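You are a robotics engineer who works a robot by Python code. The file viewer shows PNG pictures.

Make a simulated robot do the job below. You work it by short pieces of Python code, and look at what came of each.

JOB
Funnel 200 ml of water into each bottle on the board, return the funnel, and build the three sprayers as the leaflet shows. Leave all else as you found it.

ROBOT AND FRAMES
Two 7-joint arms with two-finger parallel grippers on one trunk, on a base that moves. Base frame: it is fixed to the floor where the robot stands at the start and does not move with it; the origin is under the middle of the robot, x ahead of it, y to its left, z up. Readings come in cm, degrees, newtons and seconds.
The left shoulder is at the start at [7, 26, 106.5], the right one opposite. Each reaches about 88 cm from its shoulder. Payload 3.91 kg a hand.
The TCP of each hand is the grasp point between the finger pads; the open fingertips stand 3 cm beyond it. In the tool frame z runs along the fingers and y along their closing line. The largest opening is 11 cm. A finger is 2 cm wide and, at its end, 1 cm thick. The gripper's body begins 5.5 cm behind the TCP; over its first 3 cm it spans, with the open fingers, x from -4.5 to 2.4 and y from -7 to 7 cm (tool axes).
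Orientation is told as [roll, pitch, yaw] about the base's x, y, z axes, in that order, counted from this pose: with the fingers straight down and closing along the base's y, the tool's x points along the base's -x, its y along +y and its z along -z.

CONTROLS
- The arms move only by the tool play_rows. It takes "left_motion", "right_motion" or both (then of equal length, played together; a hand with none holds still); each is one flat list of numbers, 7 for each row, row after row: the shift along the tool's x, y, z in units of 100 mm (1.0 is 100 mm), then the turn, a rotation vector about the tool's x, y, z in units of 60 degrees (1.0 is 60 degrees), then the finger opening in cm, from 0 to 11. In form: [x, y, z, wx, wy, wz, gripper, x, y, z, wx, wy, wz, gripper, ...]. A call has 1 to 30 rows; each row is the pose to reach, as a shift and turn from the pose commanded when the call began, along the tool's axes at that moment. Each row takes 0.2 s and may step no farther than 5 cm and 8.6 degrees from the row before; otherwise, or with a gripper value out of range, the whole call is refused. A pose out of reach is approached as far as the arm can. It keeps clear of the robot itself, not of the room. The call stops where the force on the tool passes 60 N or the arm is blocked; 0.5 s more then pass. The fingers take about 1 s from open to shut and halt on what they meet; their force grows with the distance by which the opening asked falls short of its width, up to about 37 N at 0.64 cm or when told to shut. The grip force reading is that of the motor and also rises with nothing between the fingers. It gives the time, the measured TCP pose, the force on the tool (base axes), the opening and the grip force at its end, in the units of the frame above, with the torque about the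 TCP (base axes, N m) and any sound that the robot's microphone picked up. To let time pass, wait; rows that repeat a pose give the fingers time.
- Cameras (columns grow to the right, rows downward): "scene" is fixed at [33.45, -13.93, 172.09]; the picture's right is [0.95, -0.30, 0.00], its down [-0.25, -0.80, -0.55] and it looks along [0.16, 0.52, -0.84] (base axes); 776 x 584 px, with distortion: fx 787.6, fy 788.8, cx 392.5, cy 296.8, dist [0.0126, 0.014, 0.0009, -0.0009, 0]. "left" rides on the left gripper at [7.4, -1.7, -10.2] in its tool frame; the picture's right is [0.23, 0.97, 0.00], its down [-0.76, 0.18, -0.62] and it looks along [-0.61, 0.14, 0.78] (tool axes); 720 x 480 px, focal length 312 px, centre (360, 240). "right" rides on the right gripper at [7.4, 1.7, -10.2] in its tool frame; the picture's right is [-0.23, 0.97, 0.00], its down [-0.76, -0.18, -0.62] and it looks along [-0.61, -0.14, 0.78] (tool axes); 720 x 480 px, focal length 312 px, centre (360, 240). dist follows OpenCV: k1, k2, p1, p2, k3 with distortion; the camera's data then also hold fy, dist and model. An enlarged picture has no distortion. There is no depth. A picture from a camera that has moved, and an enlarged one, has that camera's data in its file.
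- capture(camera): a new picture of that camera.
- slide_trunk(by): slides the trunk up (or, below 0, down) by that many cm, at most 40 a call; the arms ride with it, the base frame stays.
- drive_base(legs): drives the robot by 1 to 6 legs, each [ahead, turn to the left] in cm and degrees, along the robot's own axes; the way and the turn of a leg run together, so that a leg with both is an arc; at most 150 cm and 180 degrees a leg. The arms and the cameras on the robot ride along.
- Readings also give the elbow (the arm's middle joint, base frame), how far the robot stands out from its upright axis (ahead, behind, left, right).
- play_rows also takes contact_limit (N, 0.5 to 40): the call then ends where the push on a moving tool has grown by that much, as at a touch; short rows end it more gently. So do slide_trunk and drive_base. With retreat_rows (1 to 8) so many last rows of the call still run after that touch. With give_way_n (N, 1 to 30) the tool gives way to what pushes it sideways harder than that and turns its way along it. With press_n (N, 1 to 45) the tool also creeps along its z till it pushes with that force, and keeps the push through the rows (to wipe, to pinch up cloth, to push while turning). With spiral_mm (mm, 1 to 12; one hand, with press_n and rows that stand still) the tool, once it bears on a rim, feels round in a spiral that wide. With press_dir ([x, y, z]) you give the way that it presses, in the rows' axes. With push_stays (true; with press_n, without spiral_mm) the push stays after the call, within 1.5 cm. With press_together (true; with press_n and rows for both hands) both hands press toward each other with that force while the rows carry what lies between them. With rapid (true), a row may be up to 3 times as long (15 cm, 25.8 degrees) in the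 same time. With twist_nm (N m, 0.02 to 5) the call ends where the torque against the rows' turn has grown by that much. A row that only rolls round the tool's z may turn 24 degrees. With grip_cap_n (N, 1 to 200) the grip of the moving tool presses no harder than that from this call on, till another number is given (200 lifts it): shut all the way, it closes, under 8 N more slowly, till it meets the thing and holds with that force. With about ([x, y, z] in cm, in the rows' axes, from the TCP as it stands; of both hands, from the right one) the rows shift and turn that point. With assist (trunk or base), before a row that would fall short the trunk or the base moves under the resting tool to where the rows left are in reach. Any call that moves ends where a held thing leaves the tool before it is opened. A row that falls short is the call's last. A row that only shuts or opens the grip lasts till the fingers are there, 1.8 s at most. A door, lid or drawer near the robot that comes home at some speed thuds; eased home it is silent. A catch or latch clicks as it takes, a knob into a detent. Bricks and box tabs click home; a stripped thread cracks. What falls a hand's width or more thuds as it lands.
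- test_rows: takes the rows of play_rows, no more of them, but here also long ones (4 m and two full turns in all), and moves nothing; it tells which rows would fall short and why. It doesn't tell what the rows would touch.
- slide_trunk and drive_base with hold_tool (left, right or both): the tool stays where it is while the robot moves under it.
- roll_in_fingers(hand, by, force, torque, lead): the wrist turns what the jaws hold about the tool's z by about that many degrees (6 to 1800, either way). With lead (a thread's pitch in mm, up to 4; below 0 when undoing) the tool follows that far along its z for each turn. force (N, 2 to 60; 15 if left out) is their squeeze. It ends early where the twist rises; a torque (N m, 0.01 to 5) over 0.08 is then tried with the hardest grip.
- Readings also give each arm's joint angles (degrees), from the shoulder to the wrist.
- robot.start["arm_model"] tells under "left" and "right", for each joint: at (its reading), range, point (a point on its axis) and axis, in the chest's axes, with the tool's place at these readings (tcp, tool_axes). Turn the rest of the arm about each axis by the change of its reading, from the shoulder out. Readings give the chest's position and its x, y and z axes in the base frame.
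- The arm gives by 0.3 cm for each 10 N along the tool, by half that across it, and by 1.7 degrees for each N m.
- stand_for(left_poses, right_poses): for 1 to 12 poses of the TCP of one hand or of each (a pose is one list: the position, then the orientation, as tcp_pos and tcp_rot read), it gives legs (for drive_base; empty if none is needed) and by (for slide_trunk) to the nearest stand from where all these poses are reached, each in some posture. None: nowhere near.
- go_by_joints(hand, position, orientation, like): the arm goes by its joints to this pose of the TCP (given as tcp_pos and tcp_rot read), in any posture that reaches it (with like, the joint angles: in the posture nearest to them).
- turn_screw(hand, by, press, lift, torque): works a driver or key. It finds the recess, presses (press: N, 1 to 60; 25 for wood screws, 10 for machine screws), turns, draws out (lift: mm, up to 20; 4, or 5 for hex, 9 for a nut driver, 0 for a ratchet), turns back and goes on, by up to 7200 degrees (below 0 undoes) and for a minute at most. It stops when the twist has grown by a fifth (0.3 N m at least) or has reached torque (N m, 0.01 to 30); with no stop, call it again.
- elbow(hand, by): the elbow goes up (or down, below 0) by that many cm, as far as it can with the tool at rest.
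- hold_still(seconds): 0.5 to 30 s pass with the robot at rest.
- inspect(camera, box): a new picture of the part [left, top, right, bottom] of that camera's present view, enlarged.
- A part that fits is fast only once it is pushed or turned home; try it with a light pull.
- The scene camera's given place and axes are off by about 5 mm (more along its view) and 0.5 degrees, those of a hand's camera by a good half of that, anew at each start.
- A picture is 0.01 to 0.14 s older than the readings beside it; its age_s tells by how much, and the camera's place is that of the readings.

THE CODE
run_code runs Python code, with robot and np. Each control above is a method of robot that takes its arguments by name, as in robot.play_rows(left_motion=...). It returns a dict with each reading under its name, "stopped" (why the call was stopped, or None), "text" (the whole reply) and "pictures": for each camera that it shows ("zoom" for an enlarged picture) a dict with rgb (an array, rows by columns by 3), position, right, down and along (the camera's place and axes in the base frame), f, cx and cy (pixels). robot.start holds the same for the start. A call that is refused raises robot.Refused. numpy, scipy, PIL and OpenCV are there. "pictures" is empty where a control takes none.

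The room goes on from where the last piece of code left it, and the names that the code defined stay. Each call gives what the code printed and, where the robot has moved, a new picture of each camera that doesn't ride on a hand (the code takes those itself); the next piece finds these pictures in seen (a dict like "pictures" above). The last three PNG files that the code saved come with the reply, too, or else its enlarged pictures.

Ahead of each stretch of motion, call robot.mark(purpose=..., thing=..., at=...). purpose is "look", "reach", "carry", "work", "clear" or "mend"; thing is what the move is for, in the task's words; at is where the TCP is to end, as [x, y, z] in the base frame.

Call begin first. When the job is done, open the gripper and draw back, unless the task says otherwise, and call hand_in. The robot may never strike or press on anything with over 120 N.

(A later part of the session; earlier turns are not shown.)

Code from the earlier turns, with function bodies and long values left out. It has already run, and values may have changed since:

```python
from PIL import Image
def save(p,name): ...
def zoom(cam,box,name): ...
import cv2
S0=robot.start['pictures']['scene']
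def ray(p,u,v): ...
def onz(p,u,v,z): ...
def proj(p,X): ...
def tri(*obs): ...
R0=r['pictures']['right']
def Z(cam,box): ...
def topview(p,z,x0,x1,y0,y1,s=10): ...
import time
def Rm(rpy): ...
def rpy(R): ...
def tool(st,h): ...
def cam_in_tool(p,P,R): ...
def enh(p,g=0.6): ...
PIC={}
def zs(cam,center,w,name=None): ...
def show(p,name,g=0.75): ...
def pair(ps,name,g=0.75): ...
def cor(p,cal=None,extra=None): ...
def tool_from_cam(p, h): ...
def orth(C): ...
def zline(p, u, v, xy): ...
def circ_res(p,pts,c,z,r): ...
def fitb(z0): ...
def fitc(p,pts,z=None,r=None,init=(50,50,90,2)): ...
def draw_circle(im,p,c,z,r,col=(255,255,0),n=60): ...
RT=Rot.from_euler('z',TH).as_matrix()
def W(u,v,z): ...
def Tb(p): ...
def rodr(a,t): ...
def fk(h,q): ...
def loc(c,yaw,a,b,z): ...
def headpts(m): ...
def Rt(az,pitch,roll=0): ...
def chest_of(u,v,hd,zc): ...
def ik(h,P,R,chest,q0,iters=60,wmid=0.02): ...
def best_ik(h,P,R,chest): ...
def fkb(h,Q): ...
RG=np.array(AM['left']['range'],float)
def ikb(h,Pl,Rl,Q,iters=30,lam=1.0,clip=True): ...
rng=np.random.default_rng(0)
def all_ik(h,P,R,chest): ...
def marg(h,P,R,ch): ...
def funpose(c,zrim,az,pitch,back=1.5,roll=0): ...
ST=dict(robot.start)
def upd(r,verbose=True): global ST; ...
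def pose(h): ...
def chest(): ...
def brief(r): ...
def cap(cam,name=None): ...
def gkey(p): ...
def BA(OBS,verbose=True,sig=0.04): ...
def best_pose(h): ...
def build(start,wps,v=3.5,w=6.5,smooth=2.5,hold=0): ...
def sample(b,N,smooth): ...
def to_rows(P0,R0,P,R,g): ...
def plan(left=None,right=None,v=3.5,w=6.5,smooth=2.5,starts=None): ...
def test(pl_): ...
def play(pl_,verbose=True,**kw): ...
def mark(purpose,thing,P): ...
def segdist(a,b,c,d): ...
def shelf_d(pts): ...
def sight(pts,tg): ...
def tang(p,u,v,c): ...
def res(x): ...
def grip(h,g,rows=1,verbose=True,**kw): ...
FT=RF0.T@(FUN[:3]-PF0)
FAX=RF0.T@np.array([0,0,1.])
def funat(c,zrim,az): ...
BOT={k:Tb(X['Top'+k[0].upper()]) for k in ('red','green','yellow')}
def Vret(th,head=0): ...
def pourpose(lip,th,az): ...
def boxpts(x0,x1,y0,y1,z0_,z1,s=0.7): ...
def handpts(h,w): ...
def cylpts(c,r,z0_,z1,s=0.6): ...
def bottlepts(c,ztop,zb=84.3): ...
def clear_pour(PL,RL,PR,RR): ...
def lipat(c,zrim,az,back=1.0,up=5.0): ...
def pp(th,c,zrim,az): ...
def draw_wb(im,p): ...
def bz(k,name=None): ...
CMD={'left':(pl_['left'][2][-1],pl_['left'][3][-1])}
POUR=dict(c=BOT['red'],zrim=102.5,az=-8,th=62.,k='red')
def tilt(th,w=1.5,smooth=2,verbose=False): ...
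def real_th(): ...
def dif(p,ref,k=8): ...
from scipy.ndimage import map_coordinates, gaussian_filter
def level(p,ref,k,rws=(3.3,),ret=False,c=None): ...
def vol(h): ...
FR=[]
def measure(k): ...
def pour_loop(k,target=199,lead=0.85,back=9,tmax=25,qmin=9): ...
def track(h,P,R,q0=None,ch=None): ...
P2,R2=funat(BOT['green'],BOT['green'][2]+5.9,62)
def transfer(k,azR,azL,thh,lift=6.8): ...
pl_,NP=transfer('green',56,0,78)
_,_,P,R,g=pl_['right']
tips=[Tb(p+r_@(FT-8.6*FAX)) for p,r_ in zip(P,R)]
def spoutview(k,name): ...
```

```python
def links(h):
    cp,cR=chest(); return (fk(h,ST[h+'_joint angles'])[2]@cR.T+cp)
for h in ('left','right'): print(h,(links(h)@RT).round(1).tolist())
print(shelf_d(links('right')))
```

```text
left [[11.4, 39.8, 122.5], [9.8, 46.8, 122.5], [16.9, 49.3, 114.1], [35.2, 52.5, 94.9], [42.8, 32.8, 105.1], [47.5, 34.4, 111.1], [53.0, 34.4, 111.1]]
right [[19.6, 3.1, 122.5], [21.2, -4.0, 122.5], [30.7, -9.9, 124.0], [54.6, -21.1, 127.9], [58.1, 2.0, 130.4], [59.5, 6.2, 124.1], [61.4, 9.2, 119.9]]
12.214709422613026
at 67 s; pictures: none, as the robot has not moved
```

```python
def family(h,P,R,ch=None,n=8):
    Q,m,pts=all_ik(h,P,R,ch or chest())
    if Q is None: print('  none',m); return
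    k=np.where(m>0)[0]; k=k[np.argsort(pts[k,3,2])]
    for i in k[np.unique(np.linspace(0,len(k)-1,n).astype(int))] if len(k) else []: print('   ',Q[i].round(0),m[i].round(0),'elbow',Tb(pts[i,3]).round(0),'w',Tb(pts[i,4]).round(0),'shelf',shelf_d(pts[i]).round(0))
QS=RG[:,0]+(RG[:,1]-RG[:,0])*rng.random((200,7))
print('now'); family('left',*pose('left'))
d=pp(88,BOT['green'],104.4,0); print('green'); family('left',d['P'],d['R'])
for az in (-25,-35):
    d=pp(90,BOT['yellow'],106.4,az); print('yellow',az,Tb(d['P']).round(1)); family('left',d['P'],d['R'])
```

```text
now
    [  21.  -14.  -36.  117.   39.  -46. -106.] 9.0 elbow [27. 39. 90.] w [ 42.  32. 106.] shelf 46.0
    [  25.  -10.  -42.  117.   45.  -47. -103.] 13.0 elbow [29. 42. 90.] w [ 42.  32. 106.] shelf 46.0
    [ 32.  -2. -53. 116.  57. -49. -98.] 21.0 elbow [32. 48. 92.] w [ 43.  32. 106.] shelf 46.0
    [ 42.   4. -67. 115.  70. -53. -92.] 14.0 elbow [35. 53. 95.] w [ 43.  33. 105.] shelf 46.0
    [ 52.   8. -81. 114.  82. -57. -87.] 2.0 elbow [ 39.  56. 100.] w [ 43.  33. 105.] shelf 46.0
    [  98.   12. -111.  117.  -42.  -92.   75.] 23.0 elbow [ 45.  60. 126.] w [ 48.  38. 118.] shelf 46.0
    [ 108.    7. -132.  118.    1.  -91.   54.] 15.0 elbow [ 45.  57. 132.] w [ 48.  40. 116.] shelf 46.0
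    [ 112.    0. -147.  117.   33.  -92.   38.] 0.0 elbow [ 45.  53. 134.] w [ 48.  41. 114.] shelf 46.0
green
    [  20.  -10.  -37.  116.   37.  -44. -110.] 13.0 elbow [26. 42. 89.] w [ 42.  33. 104.] shelf 47.0
    [  26.   -3.  -47.  115.   46.  -45. -105.] 20.0 elbow [28. 47. 89.] w [ 42.  34. 103.] shelf 47.0
    [  29.    1.  -52.  115.   52.  -47. -103.] 24.0 elbow [30. 49. 90.] w [ 42.  34. 103.] shelf 47.0
    [ 41.   8. -69. 114.  66. -51. -96.] 18.0 elbow [34. 55. 95.] w [ 43.  34. 103.] shelf 47.0
    [ 48.  11. -80. 113.  75. -54. -92.] 9.0 elbow [37. 57. 98.] w [ 43.  35. 102.] shelf 47.0
    [  90.   10. -105.  114.  -71.  -95.   86.] 13.0 elbow [ 46.  59. 122.] w [ 48.  36. 116.] shelf 47.0
    [ 105.    7. -130.  116.  -19.  -92.   61.] 17.0 elbow [ 46.  57. 130.] w [ 48.  39. 115.] shelf 47.0
    [ 110.    1. -144.  116.   13.  -92.   45.] 3.0 elbow [ 46.  54. 133.] w [ 48.  41. 114.] shelf 47.0
yellow -25 [ 61.4   8.1 110.9]
    [  23.  -23.  -60.  103.   35.  -43. -105.] 0.0 elbow [28. 33. 92.] w [ 38.  17. 106.] shelf 30.0
    [ 32. -18. -69. 102.  42. -46. -96.] 5.0 elbow [32. 37. 94.] w [ 39.  18. 105.] shelf 30.0
    [ 45. -14. -81. 102.  51. -52. -84.] 9.0 elbow [37. 41. 97.] w [ 40.  19. 105.] shelf 30.0
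    [ 57. -12. -93. 101.  58. -58. -72.] 11.0 elbow [ 42.  43. 102.] w [ 41.  20. 105.] shelf 30.0
    [  81.  -13. -117.  100.   63.  -71.  -41.] 10.0 elbow [ 47.  43. 116.] w [ 44.  22. 106.] shelf 30.0
    [ 100.  -17. -127.  103.   33.  -79.    8.] 6.0 elbow [ 47.  42. 127.] w [ 46.  24. 112.] shelf 30.0
    [ 105.  -18. -124.  104.    4.  -80.   37.] 5.0 elbow [ 46.  40. 130.] w [ 46.  22. 116.] shelf 30.0
    [ 109.  -21. -120.  104.  -26.  -80.   66.] 2.0 elbow [ 45.  38. 132.] w [ 44.  20. 118.] shelf 30.0
yellow -35 [ 64.1   6.6 110.9]
    [ 26. -22. -49.  98.   6. -42. -88.] 1.0 elbow [30. 34. 93.] w [ 44.  21. 106.] shelf 28.0
    [ 32. -18. -55.  98.  10. -43. -81.] 5.0 elbow [32. 37. 94.] w [ 44.  21. 106.] shelf 28.0
    [ 45. -11. -69.  98.  19. -45. -64.] 12.0 elbow [38. 43. 97.] w [ 45.  23. 106.] shelf 28.0
    [ 51.  -8. -77.  98.  22. -46. -57.] 15.0 elbow [ 40.  45. 100.] w [ 46.  23. 106.] shelf 28.0
    [ 66.  -6. -92.  97.  28. -50. -39.] 17.0 elbow [ 44.  47. 107.] w [ 47.  24. 107.] shelf 28.0
    [  82.   -7. -109.   97.   32.  -55.  -19.] 16.0 elbow [ 47.  47. 116.] w [ 48.  25. 109.] shelf 28.0
    [  89.  -10. -117.   97.   32.  -58.   -7.] 13.0 elbow [ 48.  46. 121.] w [ 49.  25. 110.] shelf 28.0
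    [ 105.  -17. -131.   97.   28.  -64.   20.] 6.0 elbow [ 47.  42. 129.] w [ 49.  25. 113.] shelf 28.0
at 67 s; pictures: none, as the robot has not moved
```

```python
def seat(k):
    zr1=BOT[k][2]+5.9; P,R=funat(BOT[k]+[0.03,0.03,0],zr1,POUR['azR']); d=pp(POUR['th']+2,BOT[k],zr1,POUR['az'])
    pl_=plan(left=[dict(d,n=4)],right=[dict(P=P,R=R,n=4)],starts=CMD)
    mark('carry','funnel',P); r=play(pl_); CMD['left']=(pl_['left'][2][-1],pl_['left'][3][-1]); POUR.update(zrim=zr1,th=POUR['th']+2)
    print(Tb(ST['left_elbow']).round(1),Tb(ST['right_elbow']).round(1))
    return r
r=seat('green')
bz('green','green_empty'); show(PIC['green_empty'],'z1.png',0.7)
z=zs('right',(340,150),420); im=enh(z,0.7).copy(); print(draw_wb(im,z)); Image.fromarray(im).save('z2.png')
def sim(sched,V0,dt=0.05):
    t_=0;V=0;out=[]
    for (ta,tha),(tb,thb) in zip(sched[:-1],sched[1:]):
        for t_ in np.arange(ta,tb,dt):
            th=tha+(thb-tha)*(t_-ta)/(tb-ta); head=max(V0-V-Vret(th-0.3),0); q=19*(head/116)**1.45; V+=q*dt
        out.append((tb,thb,round(V),round(q,1)))
    return out
print(sim([(0,80),(1.4,88.3),(2,88.3),(5,90.3),(6,90.3),(7,90.3),(8,90.3),(9,90.3)],657))
```

```text
t 68.6 stopped: None
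  left uvz [ 66.6   34.58 107.08] z [ 1.     0.008 -0.002] x [-0.009  0.984 -0.175] w 7.84 gf 28.6 F [0.9, -0.8, -8.0] T [-0.2, -0.06, -0.03] q [38.5, 7.1, -68.7, 112.3, 64.9, -47.9, -86.8]
  right uvz [ 66.33  16.75 105.31] z [ 0.366  0.534 -0.763] x [0.424 0.634 0.647] w 8.32 gf 11.4 F [0.6, -0.6, 0.5] T [0.0, 0.0, 0.0] q [95.4, 43.9, -90.4, 119.7, -56.4, -16.3, -61.3]
   left joints allow a turn about the tool's z of: [90.0, -180.0] / right joints allow a turn about the tool's z of: [230.0, -110.0]
  err left [ 0.08 -0.19  0.03] [-0.13 -0.12  0.42]
  err right [-0.03  0.09  0.18] [ 0.16 -0.48 -0.16]
[33.3 54.2 93.7] [ 55.2 -20.7 125.3]
[ 67.    18.36 109.97]
[(1.4, 88.3, 5, 25.3), (2, 88.3, 23, 25.0), (5, 90.3, 108, 31.4), (6, 90.3, 136, 24.4), (7, 90.3, 158, 19.0), (8, 90.3, 174, 15.1), (9, 90.3, 188, 12.2)]
at 69 s; pictures: scene, z1.png, z2.png
```

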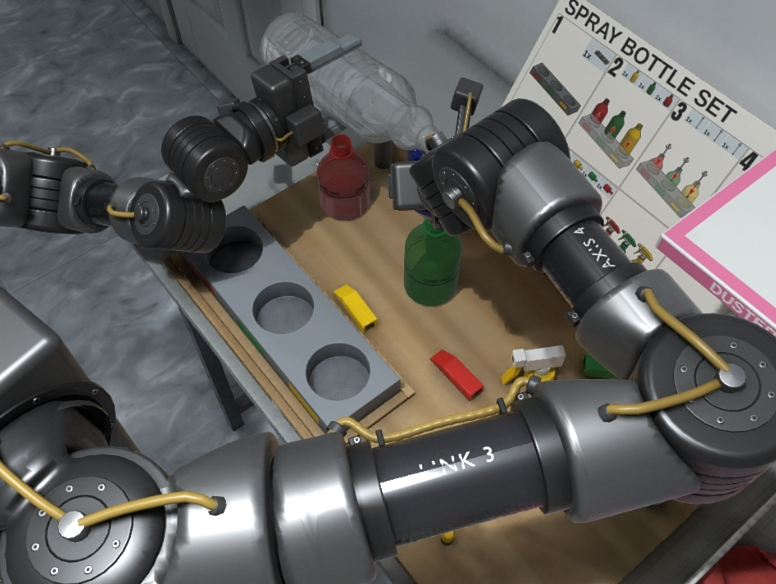

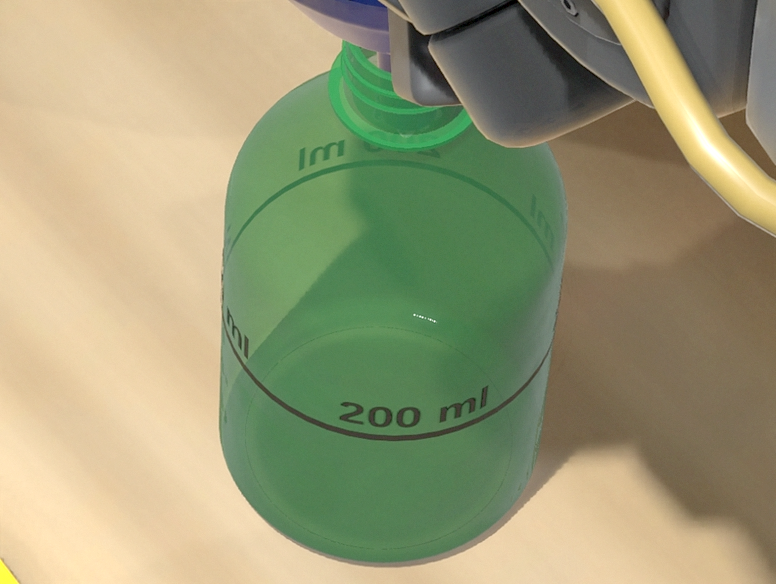

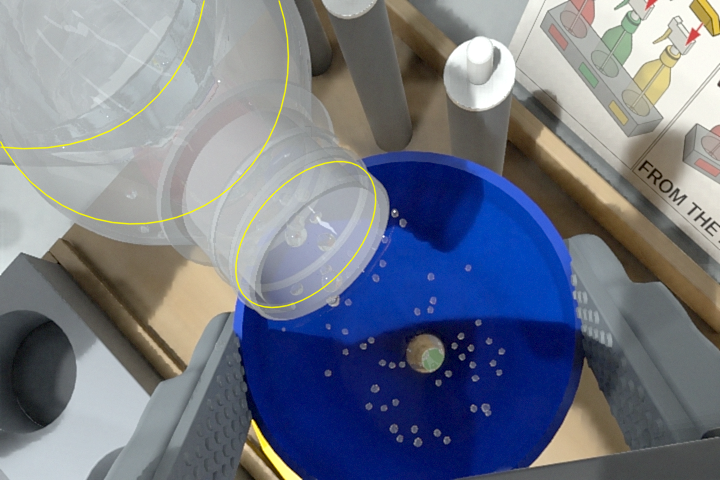

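```python
def tilts(sched,smooth=1.5):
    wps=[dict(pp(t_,POUR['c'],POUR['zrim'],POUR['az']),n=n) for t_,n in sched]
    pl_=plan(left=wps,v=9,w=9,smooth=smooth,starts=CMD)
    r=play(pl_,False); CMD['left']=(pl_['left'][2][-1],pl_['left'][3][-1]); POUR['th']=sched[-1][0]; return r
mark('work','pour water into the green bottle',pp(90,POUR['c'],POUR['zrim'],POUR['az'])['P'])
n0=len(FR)
tilts([(88.2,5),(90.2,16)])
zf=zs('right',(340,150),420)
pour_loop('green',target=199,lead=0.8)
upd(robot.hold_still(seconds=1.5)); measure('green'); p=FR[-1][1]
print(level(p,PIC['green_empty'],'green',(3.2,3.5)))
Image.fromarray(np.hstack([dif(f[1],PIC['green_empty'],5)[80:,200:600] for f in (FR[n0],FR[-2],FR[-1])])).save('z1.png')
z=zs('scene',proj(cor(S0),W(BOT['green'][0],BOT['green'][1],89.3)),70); show(z,'z2.png',0.9); show(zf,'z3.png')
```

```text
t 74.0 th 90.2 90.07 V 99 q 20 [2.78, 9.5, 2.68, 6.3]
t 74.8 th 90.2 90.07 V 119 q 25.8 [3.3, 8.3, 3.22, 4.4]
t 75.5 th 90.2 90.07 V 138 q 26.2 [3.8, 9.9, 3.66, 5.7]
t 76.2 th 90.2 90.07 V 153 q 22.3 [4.12, 14.1, 4.14, 6.0]
t 76.9 th 90.2 90.07 V 169 q 22.8 [4.54, 9.4, 4.32, 8.9]
t 80.3 stopped: None
  left uvz [ 66.52  34.74 107.25] z [ 1.     0.006 -0.005] x [-0.007  0.988 -0.153] w 7.83 gf 28.0 F [0.4, -0.8, -5.1] T [-0.16, -0.04, -0.02] q [39.1, 7.3, -68.9, 112.9, 65.8, -48.8, -88.7]
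  right uvz [ 66.23  16.8  105.26] z [ 0.364  0.533 -0.764] x [0.426 0.634 0.645] w 8.32 gf 10.9 F [0.4, -0.4, -1.0] T [0.0, 0.01, -0.04] q [95.6, 43.9, -90.3, 119.8, -56.7, -16.0, -61.0]
[(3.2, np.float64(5.46), np.float64(5.8), np.float64(4.86), np.float64(0.8)), (3.5, np.float64(5.02), np.float64(7.6), np.float64(4.76), np.float64(7.4))]
at 81 s; pictures: scene, z1.png, z2.png, z3.png
```

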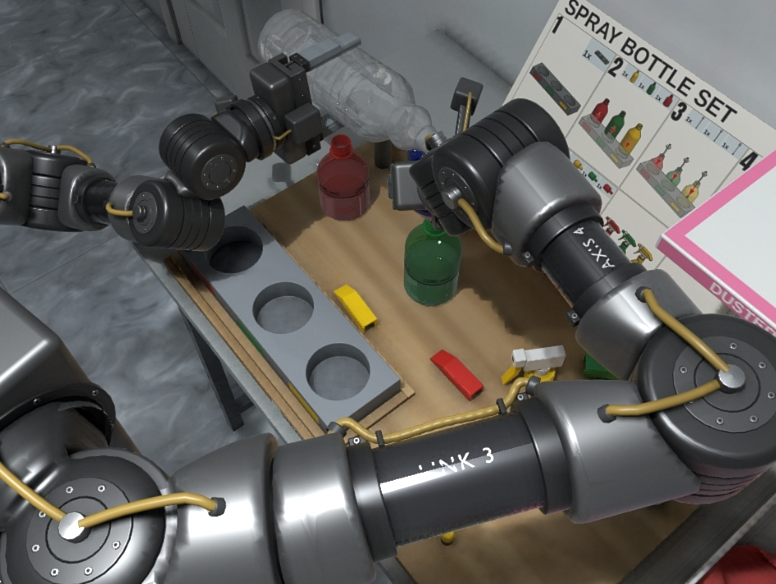

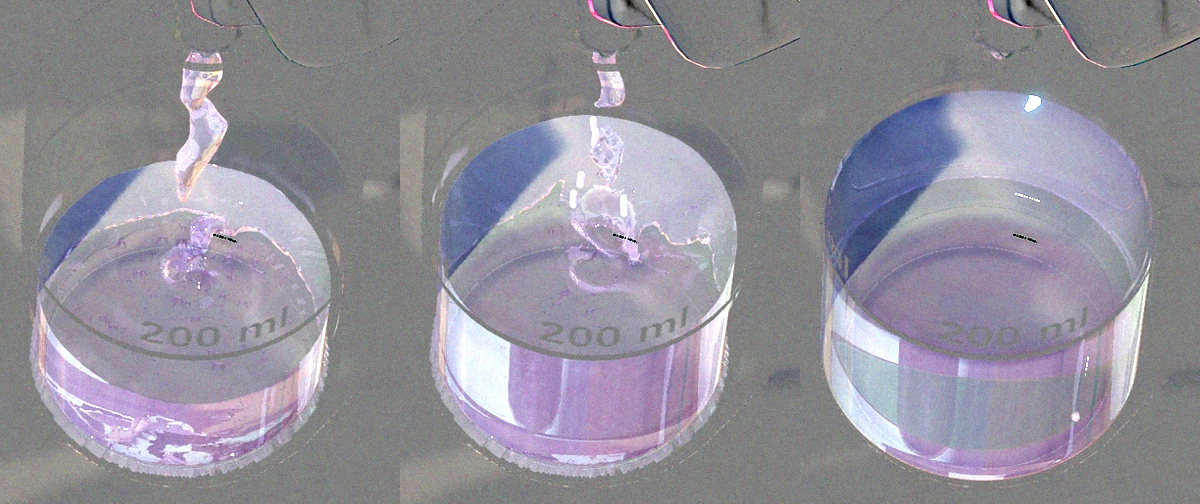

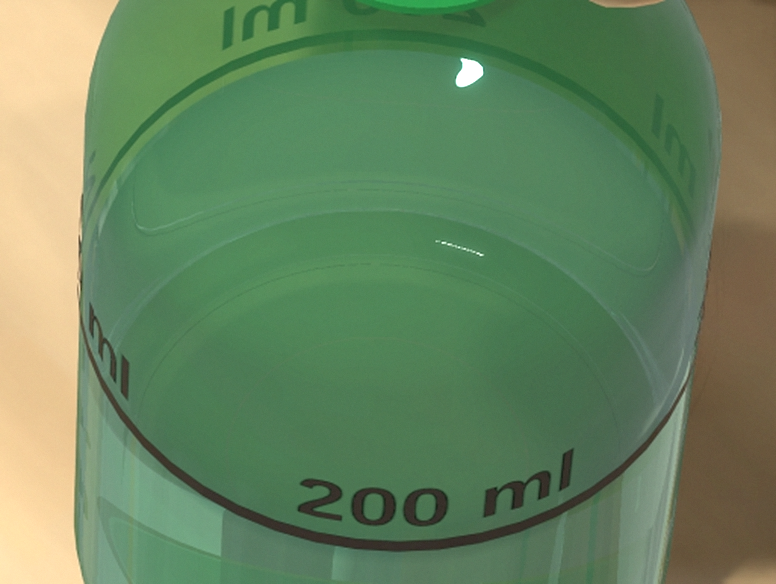

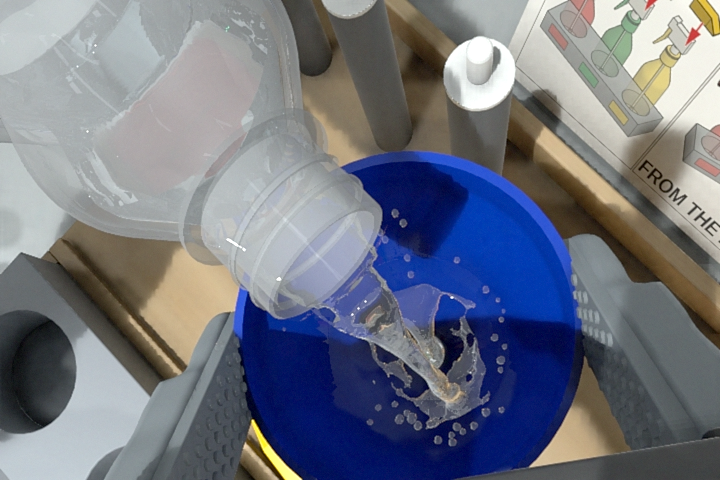

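```python
def arcprof(img,p,c,rw,side,zs_,span=50):
    q=cor(p); dv=c-q['position'][:2]; a0=np.arctan2(dv[1],dv[0]); ang=a0+np.radians(np.linspace(-span,span,81))
    Pb=np.stack(np.broadcast_arrays(c[0]+side*rw*np.cos(ang)[None],c[1]+side*rw*np.sin(ang)[None],zs_[:,None]),-1)
    uv=proj(q,Pb.reshape(-1,3)); return np.median(map_coordinates(img,[uv[:,1],uv[:,0]],order=1).reshape(len(zs_),-1),axis=1)
def fine(k,p,ref):
    c=W(*BOT[k])[:2]; zs_=np.arange(84.3+4.3,84.3+6.3,0.01); G=gaussian_filter(ref['rgb'].astype(float).sum(2),0.8)
    out=[]
    for side in (1,-1):
        pr=arcprof(G,ref,c,3.62,side,zs_); pr=pr-gaussian_filter(pr,25); out.append(zs_[20:-20][gaussian_filter(pr,3)[20:-20].argmin()]-84.3)
    D=gaussian_filter((p['rgb'].astype(float)-ref['rgb'])[...,2],0.8)
    wz=[]
    for rw in (3.5,3.55):
        pr=gaussian_filter(arcprof(D,p,c,rw,1,zs_),2); wz.append(zs_[np.gradient(pr).argmin()]-84.3)
    print(k,'line back/front',np.round(out,2),'water back (r 3.5, 3.55)',np.round(wz,2),'ml',np.round([200*(1+(w_-out[0])/5.13) for w_ in wz]))
measure('green'); fine('green',FR[-1][1],PIC['green_empty'])
fine('red',FR[n0-1][1],PIC['red_empty'])
# water's radius from the side edges
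p=FR[-1][1]; im=dif(p,PIC['green_empty'],6).copy(); draw_circle(im,p,W(*BOT['green']),84.3+5.02,3.5,(255,0,0)); 
Image.fromarray(im[100:500,180:620]).resize((880,800),Image.BICUBIC).save('z1.png')
```

```text
green line back/front [5.13 5.1 ] water back (r 3.5, 3.55) [5.   4.93] ml [195. 192.]
red line back/front [5.27 5.25] water back (r 3.5, 3.55) [5.02 4.97] ml [190. 188.]
at 82 s; pictures: z1.png
```

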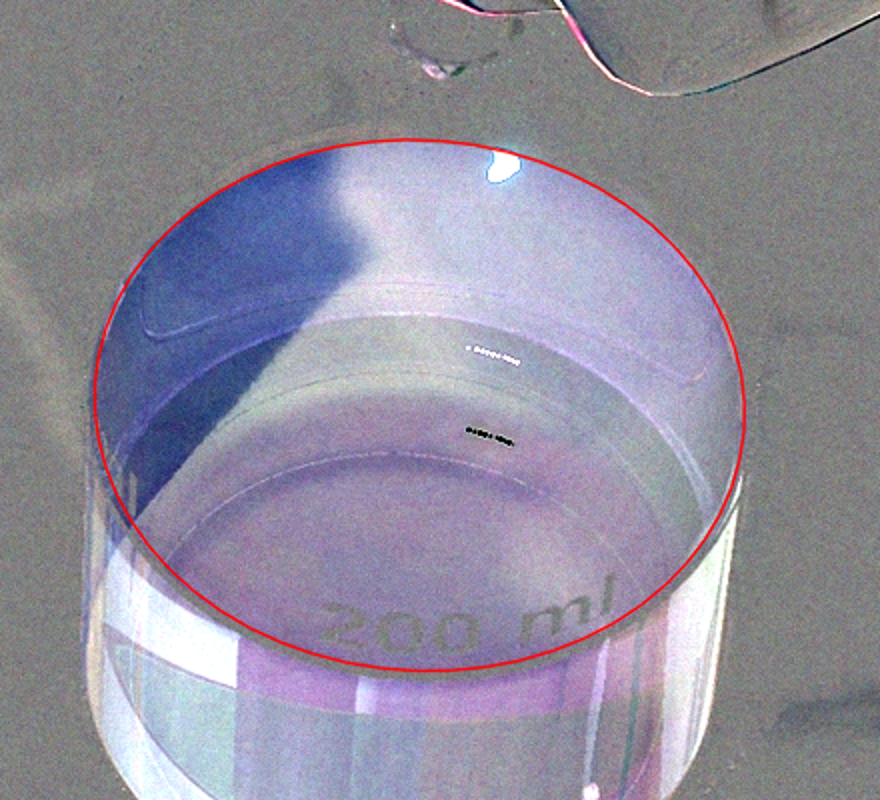

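```python
foot=onz(cor(R0),238,80,0); print('side shelf foot',Tb(foot).round(0), 'corner', zline(R0,105,185,foot))
def vol(h,k=None): return 200*(1+(h-LINE.get(POUR['k'],5.33))/5.13)
LINE={'red':5.27,'green':5.13}
for az in (60,70,80):
    P2,R2=funat(BOT['yellow'],BOT['yellow'][2]+5.9,az); Q,m,pts=all_ik('right',P2,R2,chest())
    k=np.where(m>3)[0]; k=k[np.argsort(pts[k,3,2])]
    for i in k[::max(1,len(k)//3)]: print(az,Q[i].round(0),Tb(pts[i,3]).round(0),'shelf',shelf_d(pts[i]).round(1),'sight',sight(pts[i],W(*BOT['yellow'][:2],89.6)).round(1))
pl_,NP=transfer('yellow',70,-32,81.2)
r=test(pl_)
for h in ('left','right'):
    o=track(h,pl_[h][2],pl_[h][3]); print(h,[(x[0].round(0).tolist(),Tb(x[2][3]).round(0).tolist()) for x in o[::6]+o[-1:]])
```

```text
side shelf foot [ 20. -54.   0.] corner (np.float64(75.38388530274662), np.float64(0.9274576811639065))
60 [  2.  77.  28. 141. -79.  12. -84.] [ 32. -40. 115.] shelf 17.4 sight 5.2
60 [ 125.   95. -107.  140.  -63.   11.  -85.] [ 30. -41. 122.] shelf 17.4 sight 5.2
60 [ 56.  97. -47. 140. -53.  10. -86.] [ 29. -41. 125.] shelf 17.4 sight 5.2
60 [152.  26. 132. 139.  45.   9. -96.] [ 42. -19. 151.] shelf 17.4 sight 4.3
70 [  6.  77.  22. 135. -79.  19. -96.] [ 33. -39. 116.] shelf 16.0 sight 6.9
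70 [ 118.   93. -103.  135.  -62.   18.  -97.] [ 30. -41. 122.] shelf 16.0 sight 6.9
70 [ 48.  96. -39. 135. -54.  18. -97.] [ 30. -41. 126.] shelf 16.0 sight 6.9
70 [ 150.   26.  132.  135.   46.   18. -100.] [ 43. -18. 150.] shelf 16.0 sight 4.7
80 [  12.   81.   11.  130.  -76.   24. -108.] [ 33. -40. 118.] shelf 14.4 sight 8.4
80 [ -63.   89.   77.  130.  -63.   25. -108.] [ 32. -40. 123.] shelf 14.4 sight 8.4
80 [  40.   92.  -29.  130.  -59.   25. -108.] [ 32. -40. 124.] shelf 14.4 sight 8.4
80 [ 148.   25.  134.  130.   47.   25. -105.] [ 44. -17. 150.] shelf 14.4 sight 5.4
[{'wb-tubes': 4.4, 'wb-fun': 1.6, 'wb-rh': 3.0, 'lh-red': 4.3}, {'wb-fun': 1.7, 'wb-rh': 3.0}, {'wb-fun': 1.8, 'wb-rh': 3.1}, {'wb-fun': 1.7, 'wb-rh': 3.3}, {'wb-fun': 1.7, 'wb-rh': 3.4}, {'wb-fun': 2.2, 'wb-rh': 3.6}, {'wb-fun': 2.2, 'wb-rh': 3.6}]
shelf [np.float64(10.2), np.float64(10.4), np.float64(10.8), np.float64(11.3), np.float64(12.1), np.float64(12.8), np.float64(13.7), np.float64(13.8), np.float64(13.0), np.float64(12.2), np.float64(11.7), np.float64(11.4), np.float64(11.4), np.float64(11.8), np.float64(12.5), np.float64(13.3), np.float64(14.1), np.float64(14.8), np.float64(15.3), np.float64(15.6), np.float64(15.7)]
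21 rows: every row is in reach
left [([39.0, 8.0, -69.0, 113.0, 65.0, -49.0, -88.0], [34.0, 54.0, 94.0]), ([43.0, 3.0, -67.0, 116.0, 67.0, -56.0, -95.0], [36.0, 52.0, 96.0]), ([46.0, -4.0, -71.0, 111.0, 51.0, -57.0, -80.0], [38.0, 47.0, 97.0]), ([46.0, -12.0, -71.0, 102.0, 28.0, -52.0, -62.0], [38.0, 42.0, 98.0]), ([46.0, -13.0, -71.0, 101.0, 26.0, -51.0, -61.0], [39.0, 42.0, 98.0])]
right [([96.0, 44.0, -90.0, 120.0, -57.0, -16.0, -60.0], [55.0, -21.0, 126.0]), ([102.0, 49.0, -88.0, 123.0, -61.0, -8.0, -59.0], [53.0, -24.0, 128.0]), ([105.0, 70.0, -85.0, 134.0, -61.0, 6.0, -71.0], [43.0, -34.0, 127.0]), ([108.0, 90.0, -83.0, 135.0, -66.0, 22.0, -90.0], [32.0, -40.0, 124.0]), ([108.0, 92.0, -83.0, 135.0, -67.0, 24.0, -92.0], [31.0, -41.0, 123.0])]
at 82 s; pictures: scene
```

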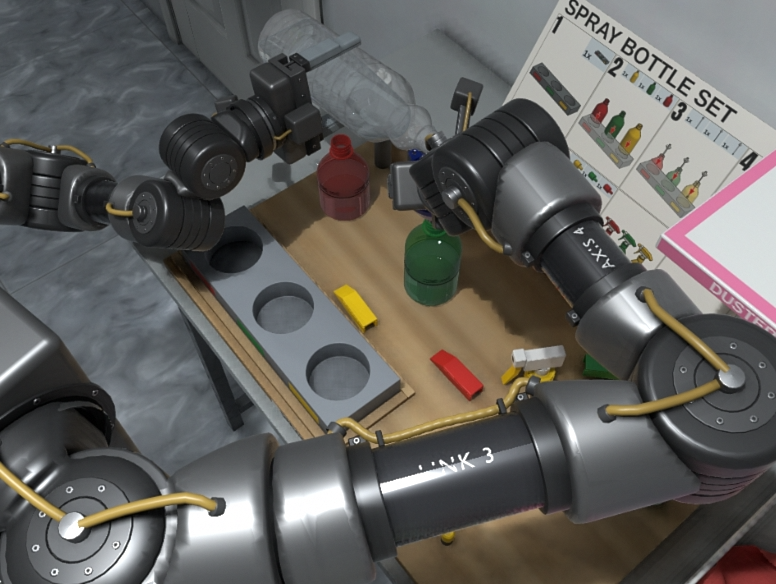

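```python
pl_,NP=transfer('yellow',77,-31,81.2)
r=test(pl_)
_,_,P,R,g=pl_['right']; tips=[Tb(p+r_@(FT-8.6*FAX)) for p,r_ in zip(P,R)]; print(np.round(tips[:8],2).tolist())
if 'short' not in r['text']:
    mark('carry','funnel',P[-1])
    r=play(pl_); POUR.update(NP); CMD['left']=(pl_['left'][2][-1],pl_['left'][3][-1])
    spoutview('yellow','z1.png'); show(cap('right','R6'),'z2.png'); show(cap('left','L6'),'z3.png')
    for h in ('left','right'): print(h,(links(h)@RT).round(1).tolist())
```

```text
[{'wb-tubes': 4.4, 'wb-fun': 1.6, 'wb-rh': 3.0, 'lh-red': 4.3}, {'wb-fun': 1.7, 'wb-rh': 3.0}, {'wb-fun': 1.8, 'wb-rh': 3.2}, {'wb-fun': 1.7, 'wb-rh': 3.4}, {'wb-fun': 1.9, 'wb-rh': 3.4}, {'wb-fun': 2.2, 'wb-rh': 3.5}, {'wb-fun': 2.2, 'wb-rh': 3.5}]
shelf [np.float64(10.2), np.float64(10.4), np.float64(10.8), np.float64(11.3), np.float64(12.0), np.float64(12.7), np.float64(13.5), np.float64(13.5), np.float64(12.6), np.float64(11.8), np.float64(11.2), np.float64(10.8), np.float64(10.8), np.float64(11.1), np.float64(11.8), np.float64(12.5), np.float64(13.2), np.float64(13.8), np.float64(14.2), np.float64(14.5), np.float64(14.6)]
21 rows: every row is in reach
[[66.77, 17.53, 96.1], [66.78, 17.51, 96.58], [66.78, 17.47, 97.36], [66.76, 17.36, 98.42], [66.53, 16.84, 99.49], [66.06, 15.87, 100.36], [65.37, 14.47, 101.06], [64.48, 12.67, 101.52]]
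t 86.7 stopped: None
  left uvz [ 62.83   6.67 113.55] z [ 0.859 -0.512 -0.002] x [ 0.506  0.849 -0.153] w 7.83 gf 27.4 F [-0.1, 0.3, -4.8] T [-0.15, 0.04, 0.02] q [45.6, -13.7, -71.7, 100.8, 30.0, -51.5, -64.3]
  right uvz [ 53.96  -9.13 111.27] z [ 0.144  0.625 -0.767] x [0.174 0.747 0.641] w 8.32 gf 11.5 F [0.9, 0.1, 0.2] T [-0.01, -0.01, 0.02] q [104.0, 90.5, -80.4, 131.0, -67.5, 28.4, -100.5]
   left joints allow a turn about the tool's z of: [230.0, -10.0] / right joints allow a turn about the tool's z of: [270.0, -70.0]
  err left [ 0.02 -0.24  0.04] [-0.08 -0.08  0.12]
  err right [ 0.12 -0.04 -0.12] [ 0.02  0.07 -0.14]
tip [ 54.14  -8.29 101.95] [ 54.04  -8.26 100.47]
left [[11.4, 39.6, 122.5], [9.8, 46.7, 122.5], [18.1, 45.8, 114.8], [38.2, 41.0, 98.0], [43.3, 20.3, 107.8], [46.6, 16.3, 113.6], [51.3, 13.5, 113.5]]
right [[19.6, 3.0, 122.5], [21.2, -4.1, 122.5], [23.6, -15.2, 122.5], [31.9, -40.5, 123.6], [46.7, -24.1, 131.5], [51.1, -21.2, 125.8], [51.9, -17.7, 121.6]]
at 88 s; pictures: scene, z1.png, z2.png, z3.png
```

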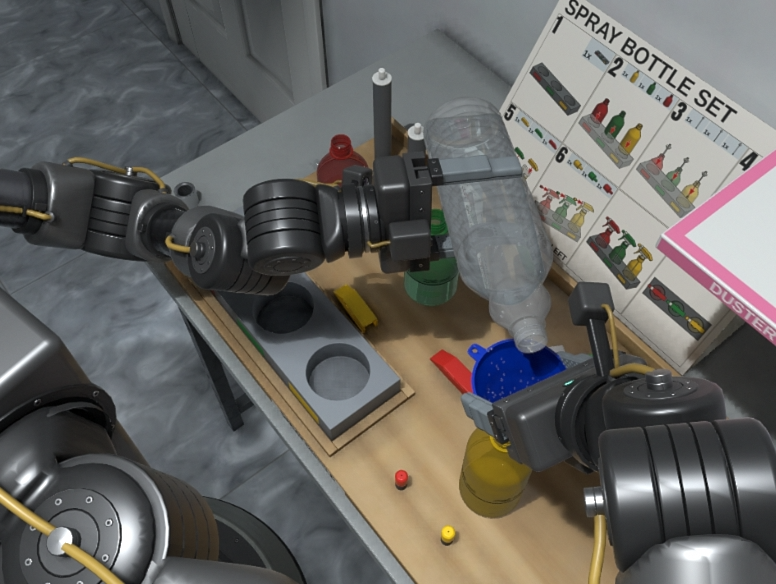

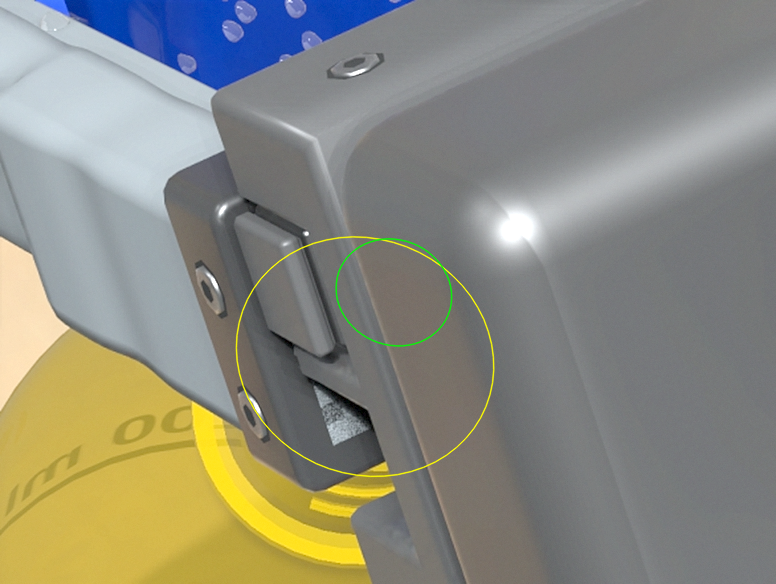

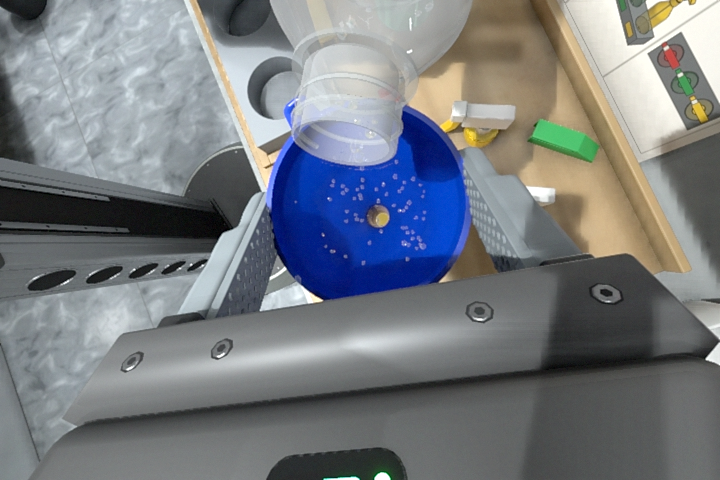

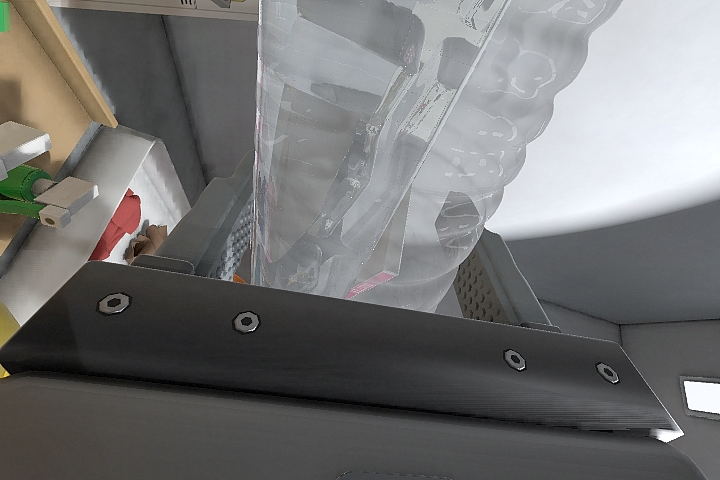

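```python
r=seat('yellow')
p=bz('yellow','yellow_empty'); im=enh(p,0.7).copy(); draw_circle(im,p,W(*BOT['yellow']),84.3+5.15,3.2,(255,0,0)); Image.fromarray(im).save('z1.png')
z=zs('right',(340,150),420); show(z,'z2.png',0.7)
print(sim([(0,83),(1.4,91.7),(2,91.7),(5,94),(6,94),(7,94),(8,94),(9,94)],462))
```

```text
t 89.5 stopped: None
  left uvz [ 62.87   6.89 109.56] z [ 0.859 -0.512 -0.002] x [ 0.509  0.853 -0.113] w 7.83 gf 27.4 F [-0.3, -1.1, -5.4] T [-0.14, 0.05, 0.02] q [43.2, -11.7, -74.9, 98.6, 31.6, -46.5, -65.5]
  right uvz [ 53.84  -9.02 107.06] z [ 0.145  0.625 -0.767] x [0.174 0.747 0.641] w 8.32 gf 10.8 F [-0.4, 1.3, 0.1] T [-0.03, 0.02, 0.02] q [98.2, 92.0, -84.7, 131.6, -61.4, 22.9, -104.4]
   left joints allow a turn about the tool's z of: [220.0, -20.0] / right joints allow a turn about the tool's z of: [270.0, -60.0]
  err left [-0.01 -0.13  0.01] [ 0.18 -0.23  0.12]
  err right [-0.03  0.04 -0.03] [ 0.  -0.  -0.2]
[37.2 42.  96.6] [ 31.2 -40.5 123. ]
[(1.4, 91.7, 4, 23.1), (2, 91.7, 21, 23.1), (5, 94, 103, 30.7), (6, 94, 130, 23.9), (7, 94, 151, 18.6), (8, 94, 168, 14.8), (9, 94, 181, 12.0)]
at 90 s; pictures: scene, z1.png, z2.png
```

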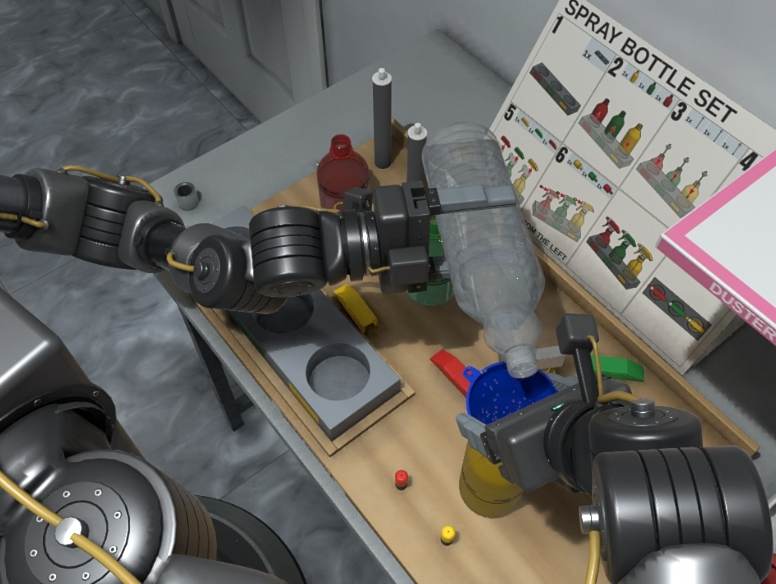

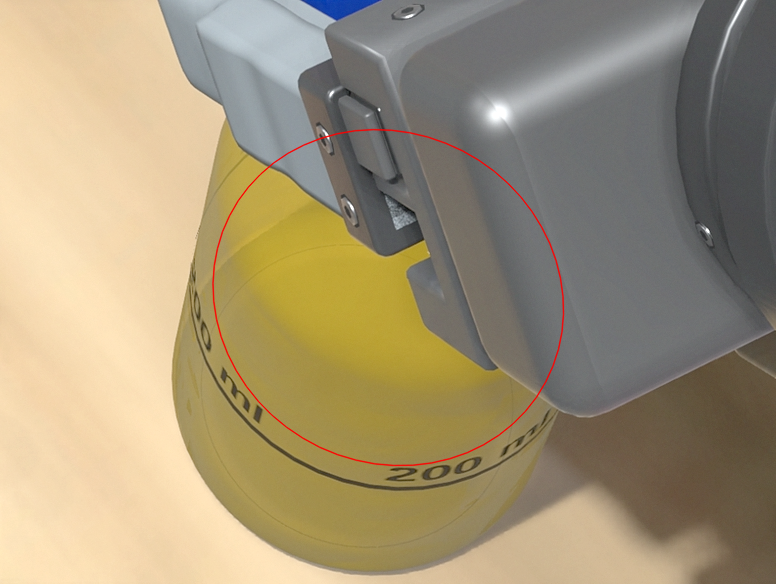

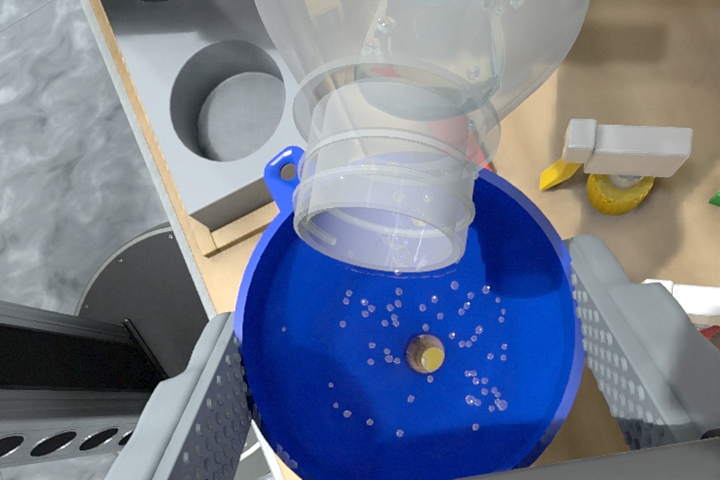

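```python
MASK={}
def getmask(k):
    if k not in MASK:
        G=PIC[k+'_empty']['rgb'].astype(np.float32).sum(2); med=cv2.medianBlur(np.clip(G/3,0,255).astype(np.uint8),31).astype(float)*3
        m=(gaussian_filter(G,0.8)>0.9*med).astype(np.uint8); MASK[k]=cv2.erode(m,np.ones((3,3),np.uint8)).astype(float)
    return MASK[k]
UV={}
def front(p,k,rw=3.2,a0_=-55,a1_=55,win=None,side=-1):
    ref=PIC[k+'_empty']; M=getmask(k); key=(k,rw,a0_,a1_,side); zs_=np.arange(0.3,6.8,0.02)
    if key not in UV:
        q=cor(p); c=W(*BOT[k])[:2]; dv=c-q['position'][:2]; ang=np.arctan2(dv[1],dv[0])+np.radians(np.linspace(a0_,a1_,71))
        Pb=np.stack(np.broadcast_arrays(c[0]+side*rw*np.cos(ang)[None],c[1]+side*rw*np.sin(ang)[None],84.3+zs_[:,None]),-1); UV[key]=proj(q,Pb.reshape(-1,3))
    uv=UV[key]; D=(p['rgb'][...,2].astype(np.float32)-ref['rgb'][...,2]); D=np.clip(D,-3,30)
    v=map_coordinates(D,[uv[:,1],uv[:,0]],order=1).reshape(len(zs_),-1); m=map_coordinates(M,[uv[:,1],uv[:,0]],order=0).reshape(len(zs_),-1)
    from scipy.ndimage import uniform_filter
    n=6; vs=uniform_filter(v*m,(2*n-1,3)); ms=uniform_filter(m,(2*n-1,3)); a_=np.where(ms>0.25,vs/np.maximum(ms,1e-3),np.nan)
    e=a_[:-2*n]-a_[2*n:]; zc=zs_[n:-n]
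    cnt=np.isfinite(e).sum(1); sc=np.nansum(np.clip(e,-6,9),1)/np.maximum(cnt,25); sc=gaussian_filter(sc,1.5)
    if win is not None: sc=np.where((zc>win[0])&(zc<win[1]),sc,-9)
    i=sc.argmax(); return round(float(zc[i]),2),round(float(sc[i]),1)
t0=time.time()
for f in FR[:4]: print('red',f[2][1],front(f[1],'red'))
for f in FR[n0:n0+5]: print('green',f[2][1],front(f[1],'green'))
print(time.time()-t0)
k='yellow'; ref=PIC['yellow_empty']; zs_=np.arange(84.3+4.3,84.3+6.3,0.01); pr=arcprof(gaussian_filter(ref['rgb'].astype(float).sum(2),0.8),ref,W(*BOT[k])[:2],3.62,-1,zs_); print('line',zs_[pr.argmin()]-84.3)
Image.fromarray((getmask('yellow')*255).astype(np.uint8)).save('z1.png')
```

```text
red 4.0 (4.04, 5.4)
red 4.38 (4.36, 5.9)
red 4.7 (0.64, 0.6)
red 5.06 (5.0, 1.4)
green 2.78 (2.7, 5.8)
green 3.3 (3.22, 4.7)
green 3.8 (3.68, 5.3)
green 4.12 (4.14, 4.8)
green 4.54 (0.88, 1.7)
0.3299109935760498
line 5.140000000000427
at 90 s; pictures: z1.png
```

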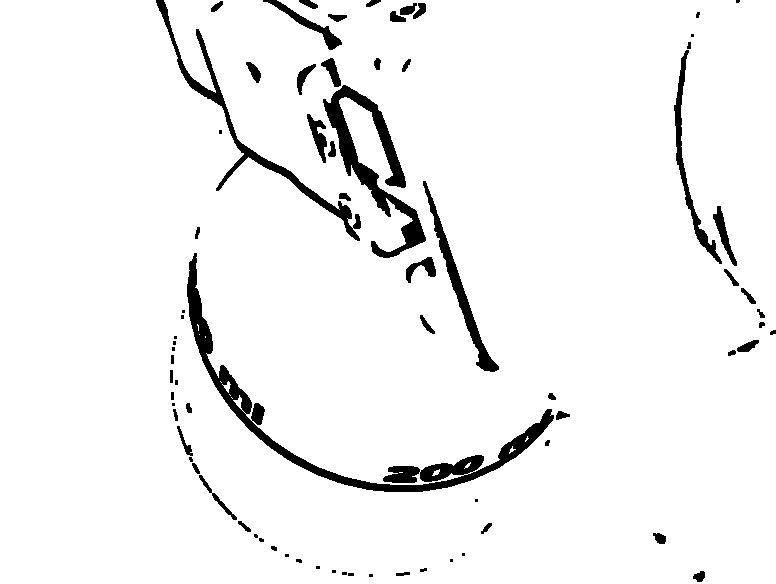

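```python
LINE['yellow']=5.14
def grab(k):
    c=proj(cor(S0),W(BOT[k][0],BOT[k][1],89.5)); w=130; h=w*584/776
    x0=int(round(min(max(c[0]-w/2,0),776-w))); y0=int(round(min(max(c[1]-h/2,0),584-h)))
    p=Z('scene',[x0,y0,int(x0+w),int(y0+h)]); p['cam']='scene'; return p
front(PIC['yellow_empty'],'yellow',a0_=-60,a1_=45)
print(clear_pour(*[pp(93.8,POUR['c'],POUR['zrim'],POUR['az'])[k_] for k_ in 'PR'],*pose('right')))
mark('work','pour water into the yellow bottle',pp(94,POUR['c'],POUR['zrim'],POUR['az'])['P'])
tilts([(91.7,5),(93.8,16)])
Veq=485-Vret(93.6); Ve=None; FY=[]; t_prev=None
qf=lambda V:19*(max(Veq-V,0)/116)**1.45
for it in range(16):
    t_=ST['clock']; p=grab('yellow')
    Vp=103 if Ve is None else Ve+qf(Ve+8)*(t_-t_prev)
    hp=5.14+5.13*(Vp/200-1); wd=1.0 if Ve is None else 0.5
    h_,sc=front(p,'yellow',a0_=-60,a1_=45,win=(hp-wd,hp+wd)); Vm=vol(h_)+1.5
    Ve=Vp if sc<2.2 else (Vm if it==0 else 0.35*Vp+0.65*Vm); t_prev=t_; q=qf(Ve+5); FY.append((t_,p,Vm,sc))
    rem=(200-Ve)/max(q,3)-0.55
    print(t_,real_th(),'pred',round(Vp),'meas',round(Vm),sc,'est',round(Ve),'q',round(q,1),'rem',round(rem,2))
    if rem<0.7:
        if rem>0.05: time.sleep(rem)
        break
    upd(robot.hold_still(seconds=0.5),False)
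tilt(POUR['th']-9,w=5,smooth=1)
upd(robot.hold_still(seconds=1.5)); p=grab('yellow')
Image.fromarray(np.hstack([dif(x,PIC['yellow_empty'],4)[120:,160:580] for x in (FY[0][1],FY[-1][1],p)])).save('z1.png')
show(p,'z2.png',0.9); print([front(p,'yellow',rw=rw,a0_=-60,a1_=45,win=(4.3,6)) for rw in (3.2,3.5)])
```

```text
{'wb-fun': 2.2, 'wb-rh': 3.5}
94.2 93.97 pred 103 meas 116 1.8 est 103 q 34.6 rem 2.25
94.9 93.97 pred 127 meas 141 2.6 est 136 q 25.6 rem 1.96
95.5 93.97 pred 151 meas 158 2.7 est 155 q 20.7 rem 1.61
96.2 93.97 pred 169 meas 166 3.4 est 167 q 17.8 rem 1.28
96.9 93.97 pred 179 meas 184 3.7 est 183 q 14.4 rem 0.66
t 100.4 stopped: None
  left uvz [ 63.05   6.78 109.87] z [ 0.86  -0.51  -0.007] x [ 0.507  0.858 -0.084] w 7.86 gf 26.6 F [-0.6, -0.2, -2.4] T [-0.07, -0.02, 0.02] q [43.8, -11.8, -74.9, 98.7, 31.5, -47.2, -66.7]
  right uvz [ 53.83  -9.01 107.1 ] z [ 0.146  0.626 -0.766] x [0.174 0.746 0.643] w 8.35 gf 11.5 F [0.3, -0.4, -0.4] T [0.02, 0.03, -0.01] q [98.3, 92.0, -84.7, 131.6, -61.4, 22.9, -104.3]
[(4.3, 0.8), (5.1, 3.2)]
at 100 s; pictures: scene, z1.png, z2.png
```

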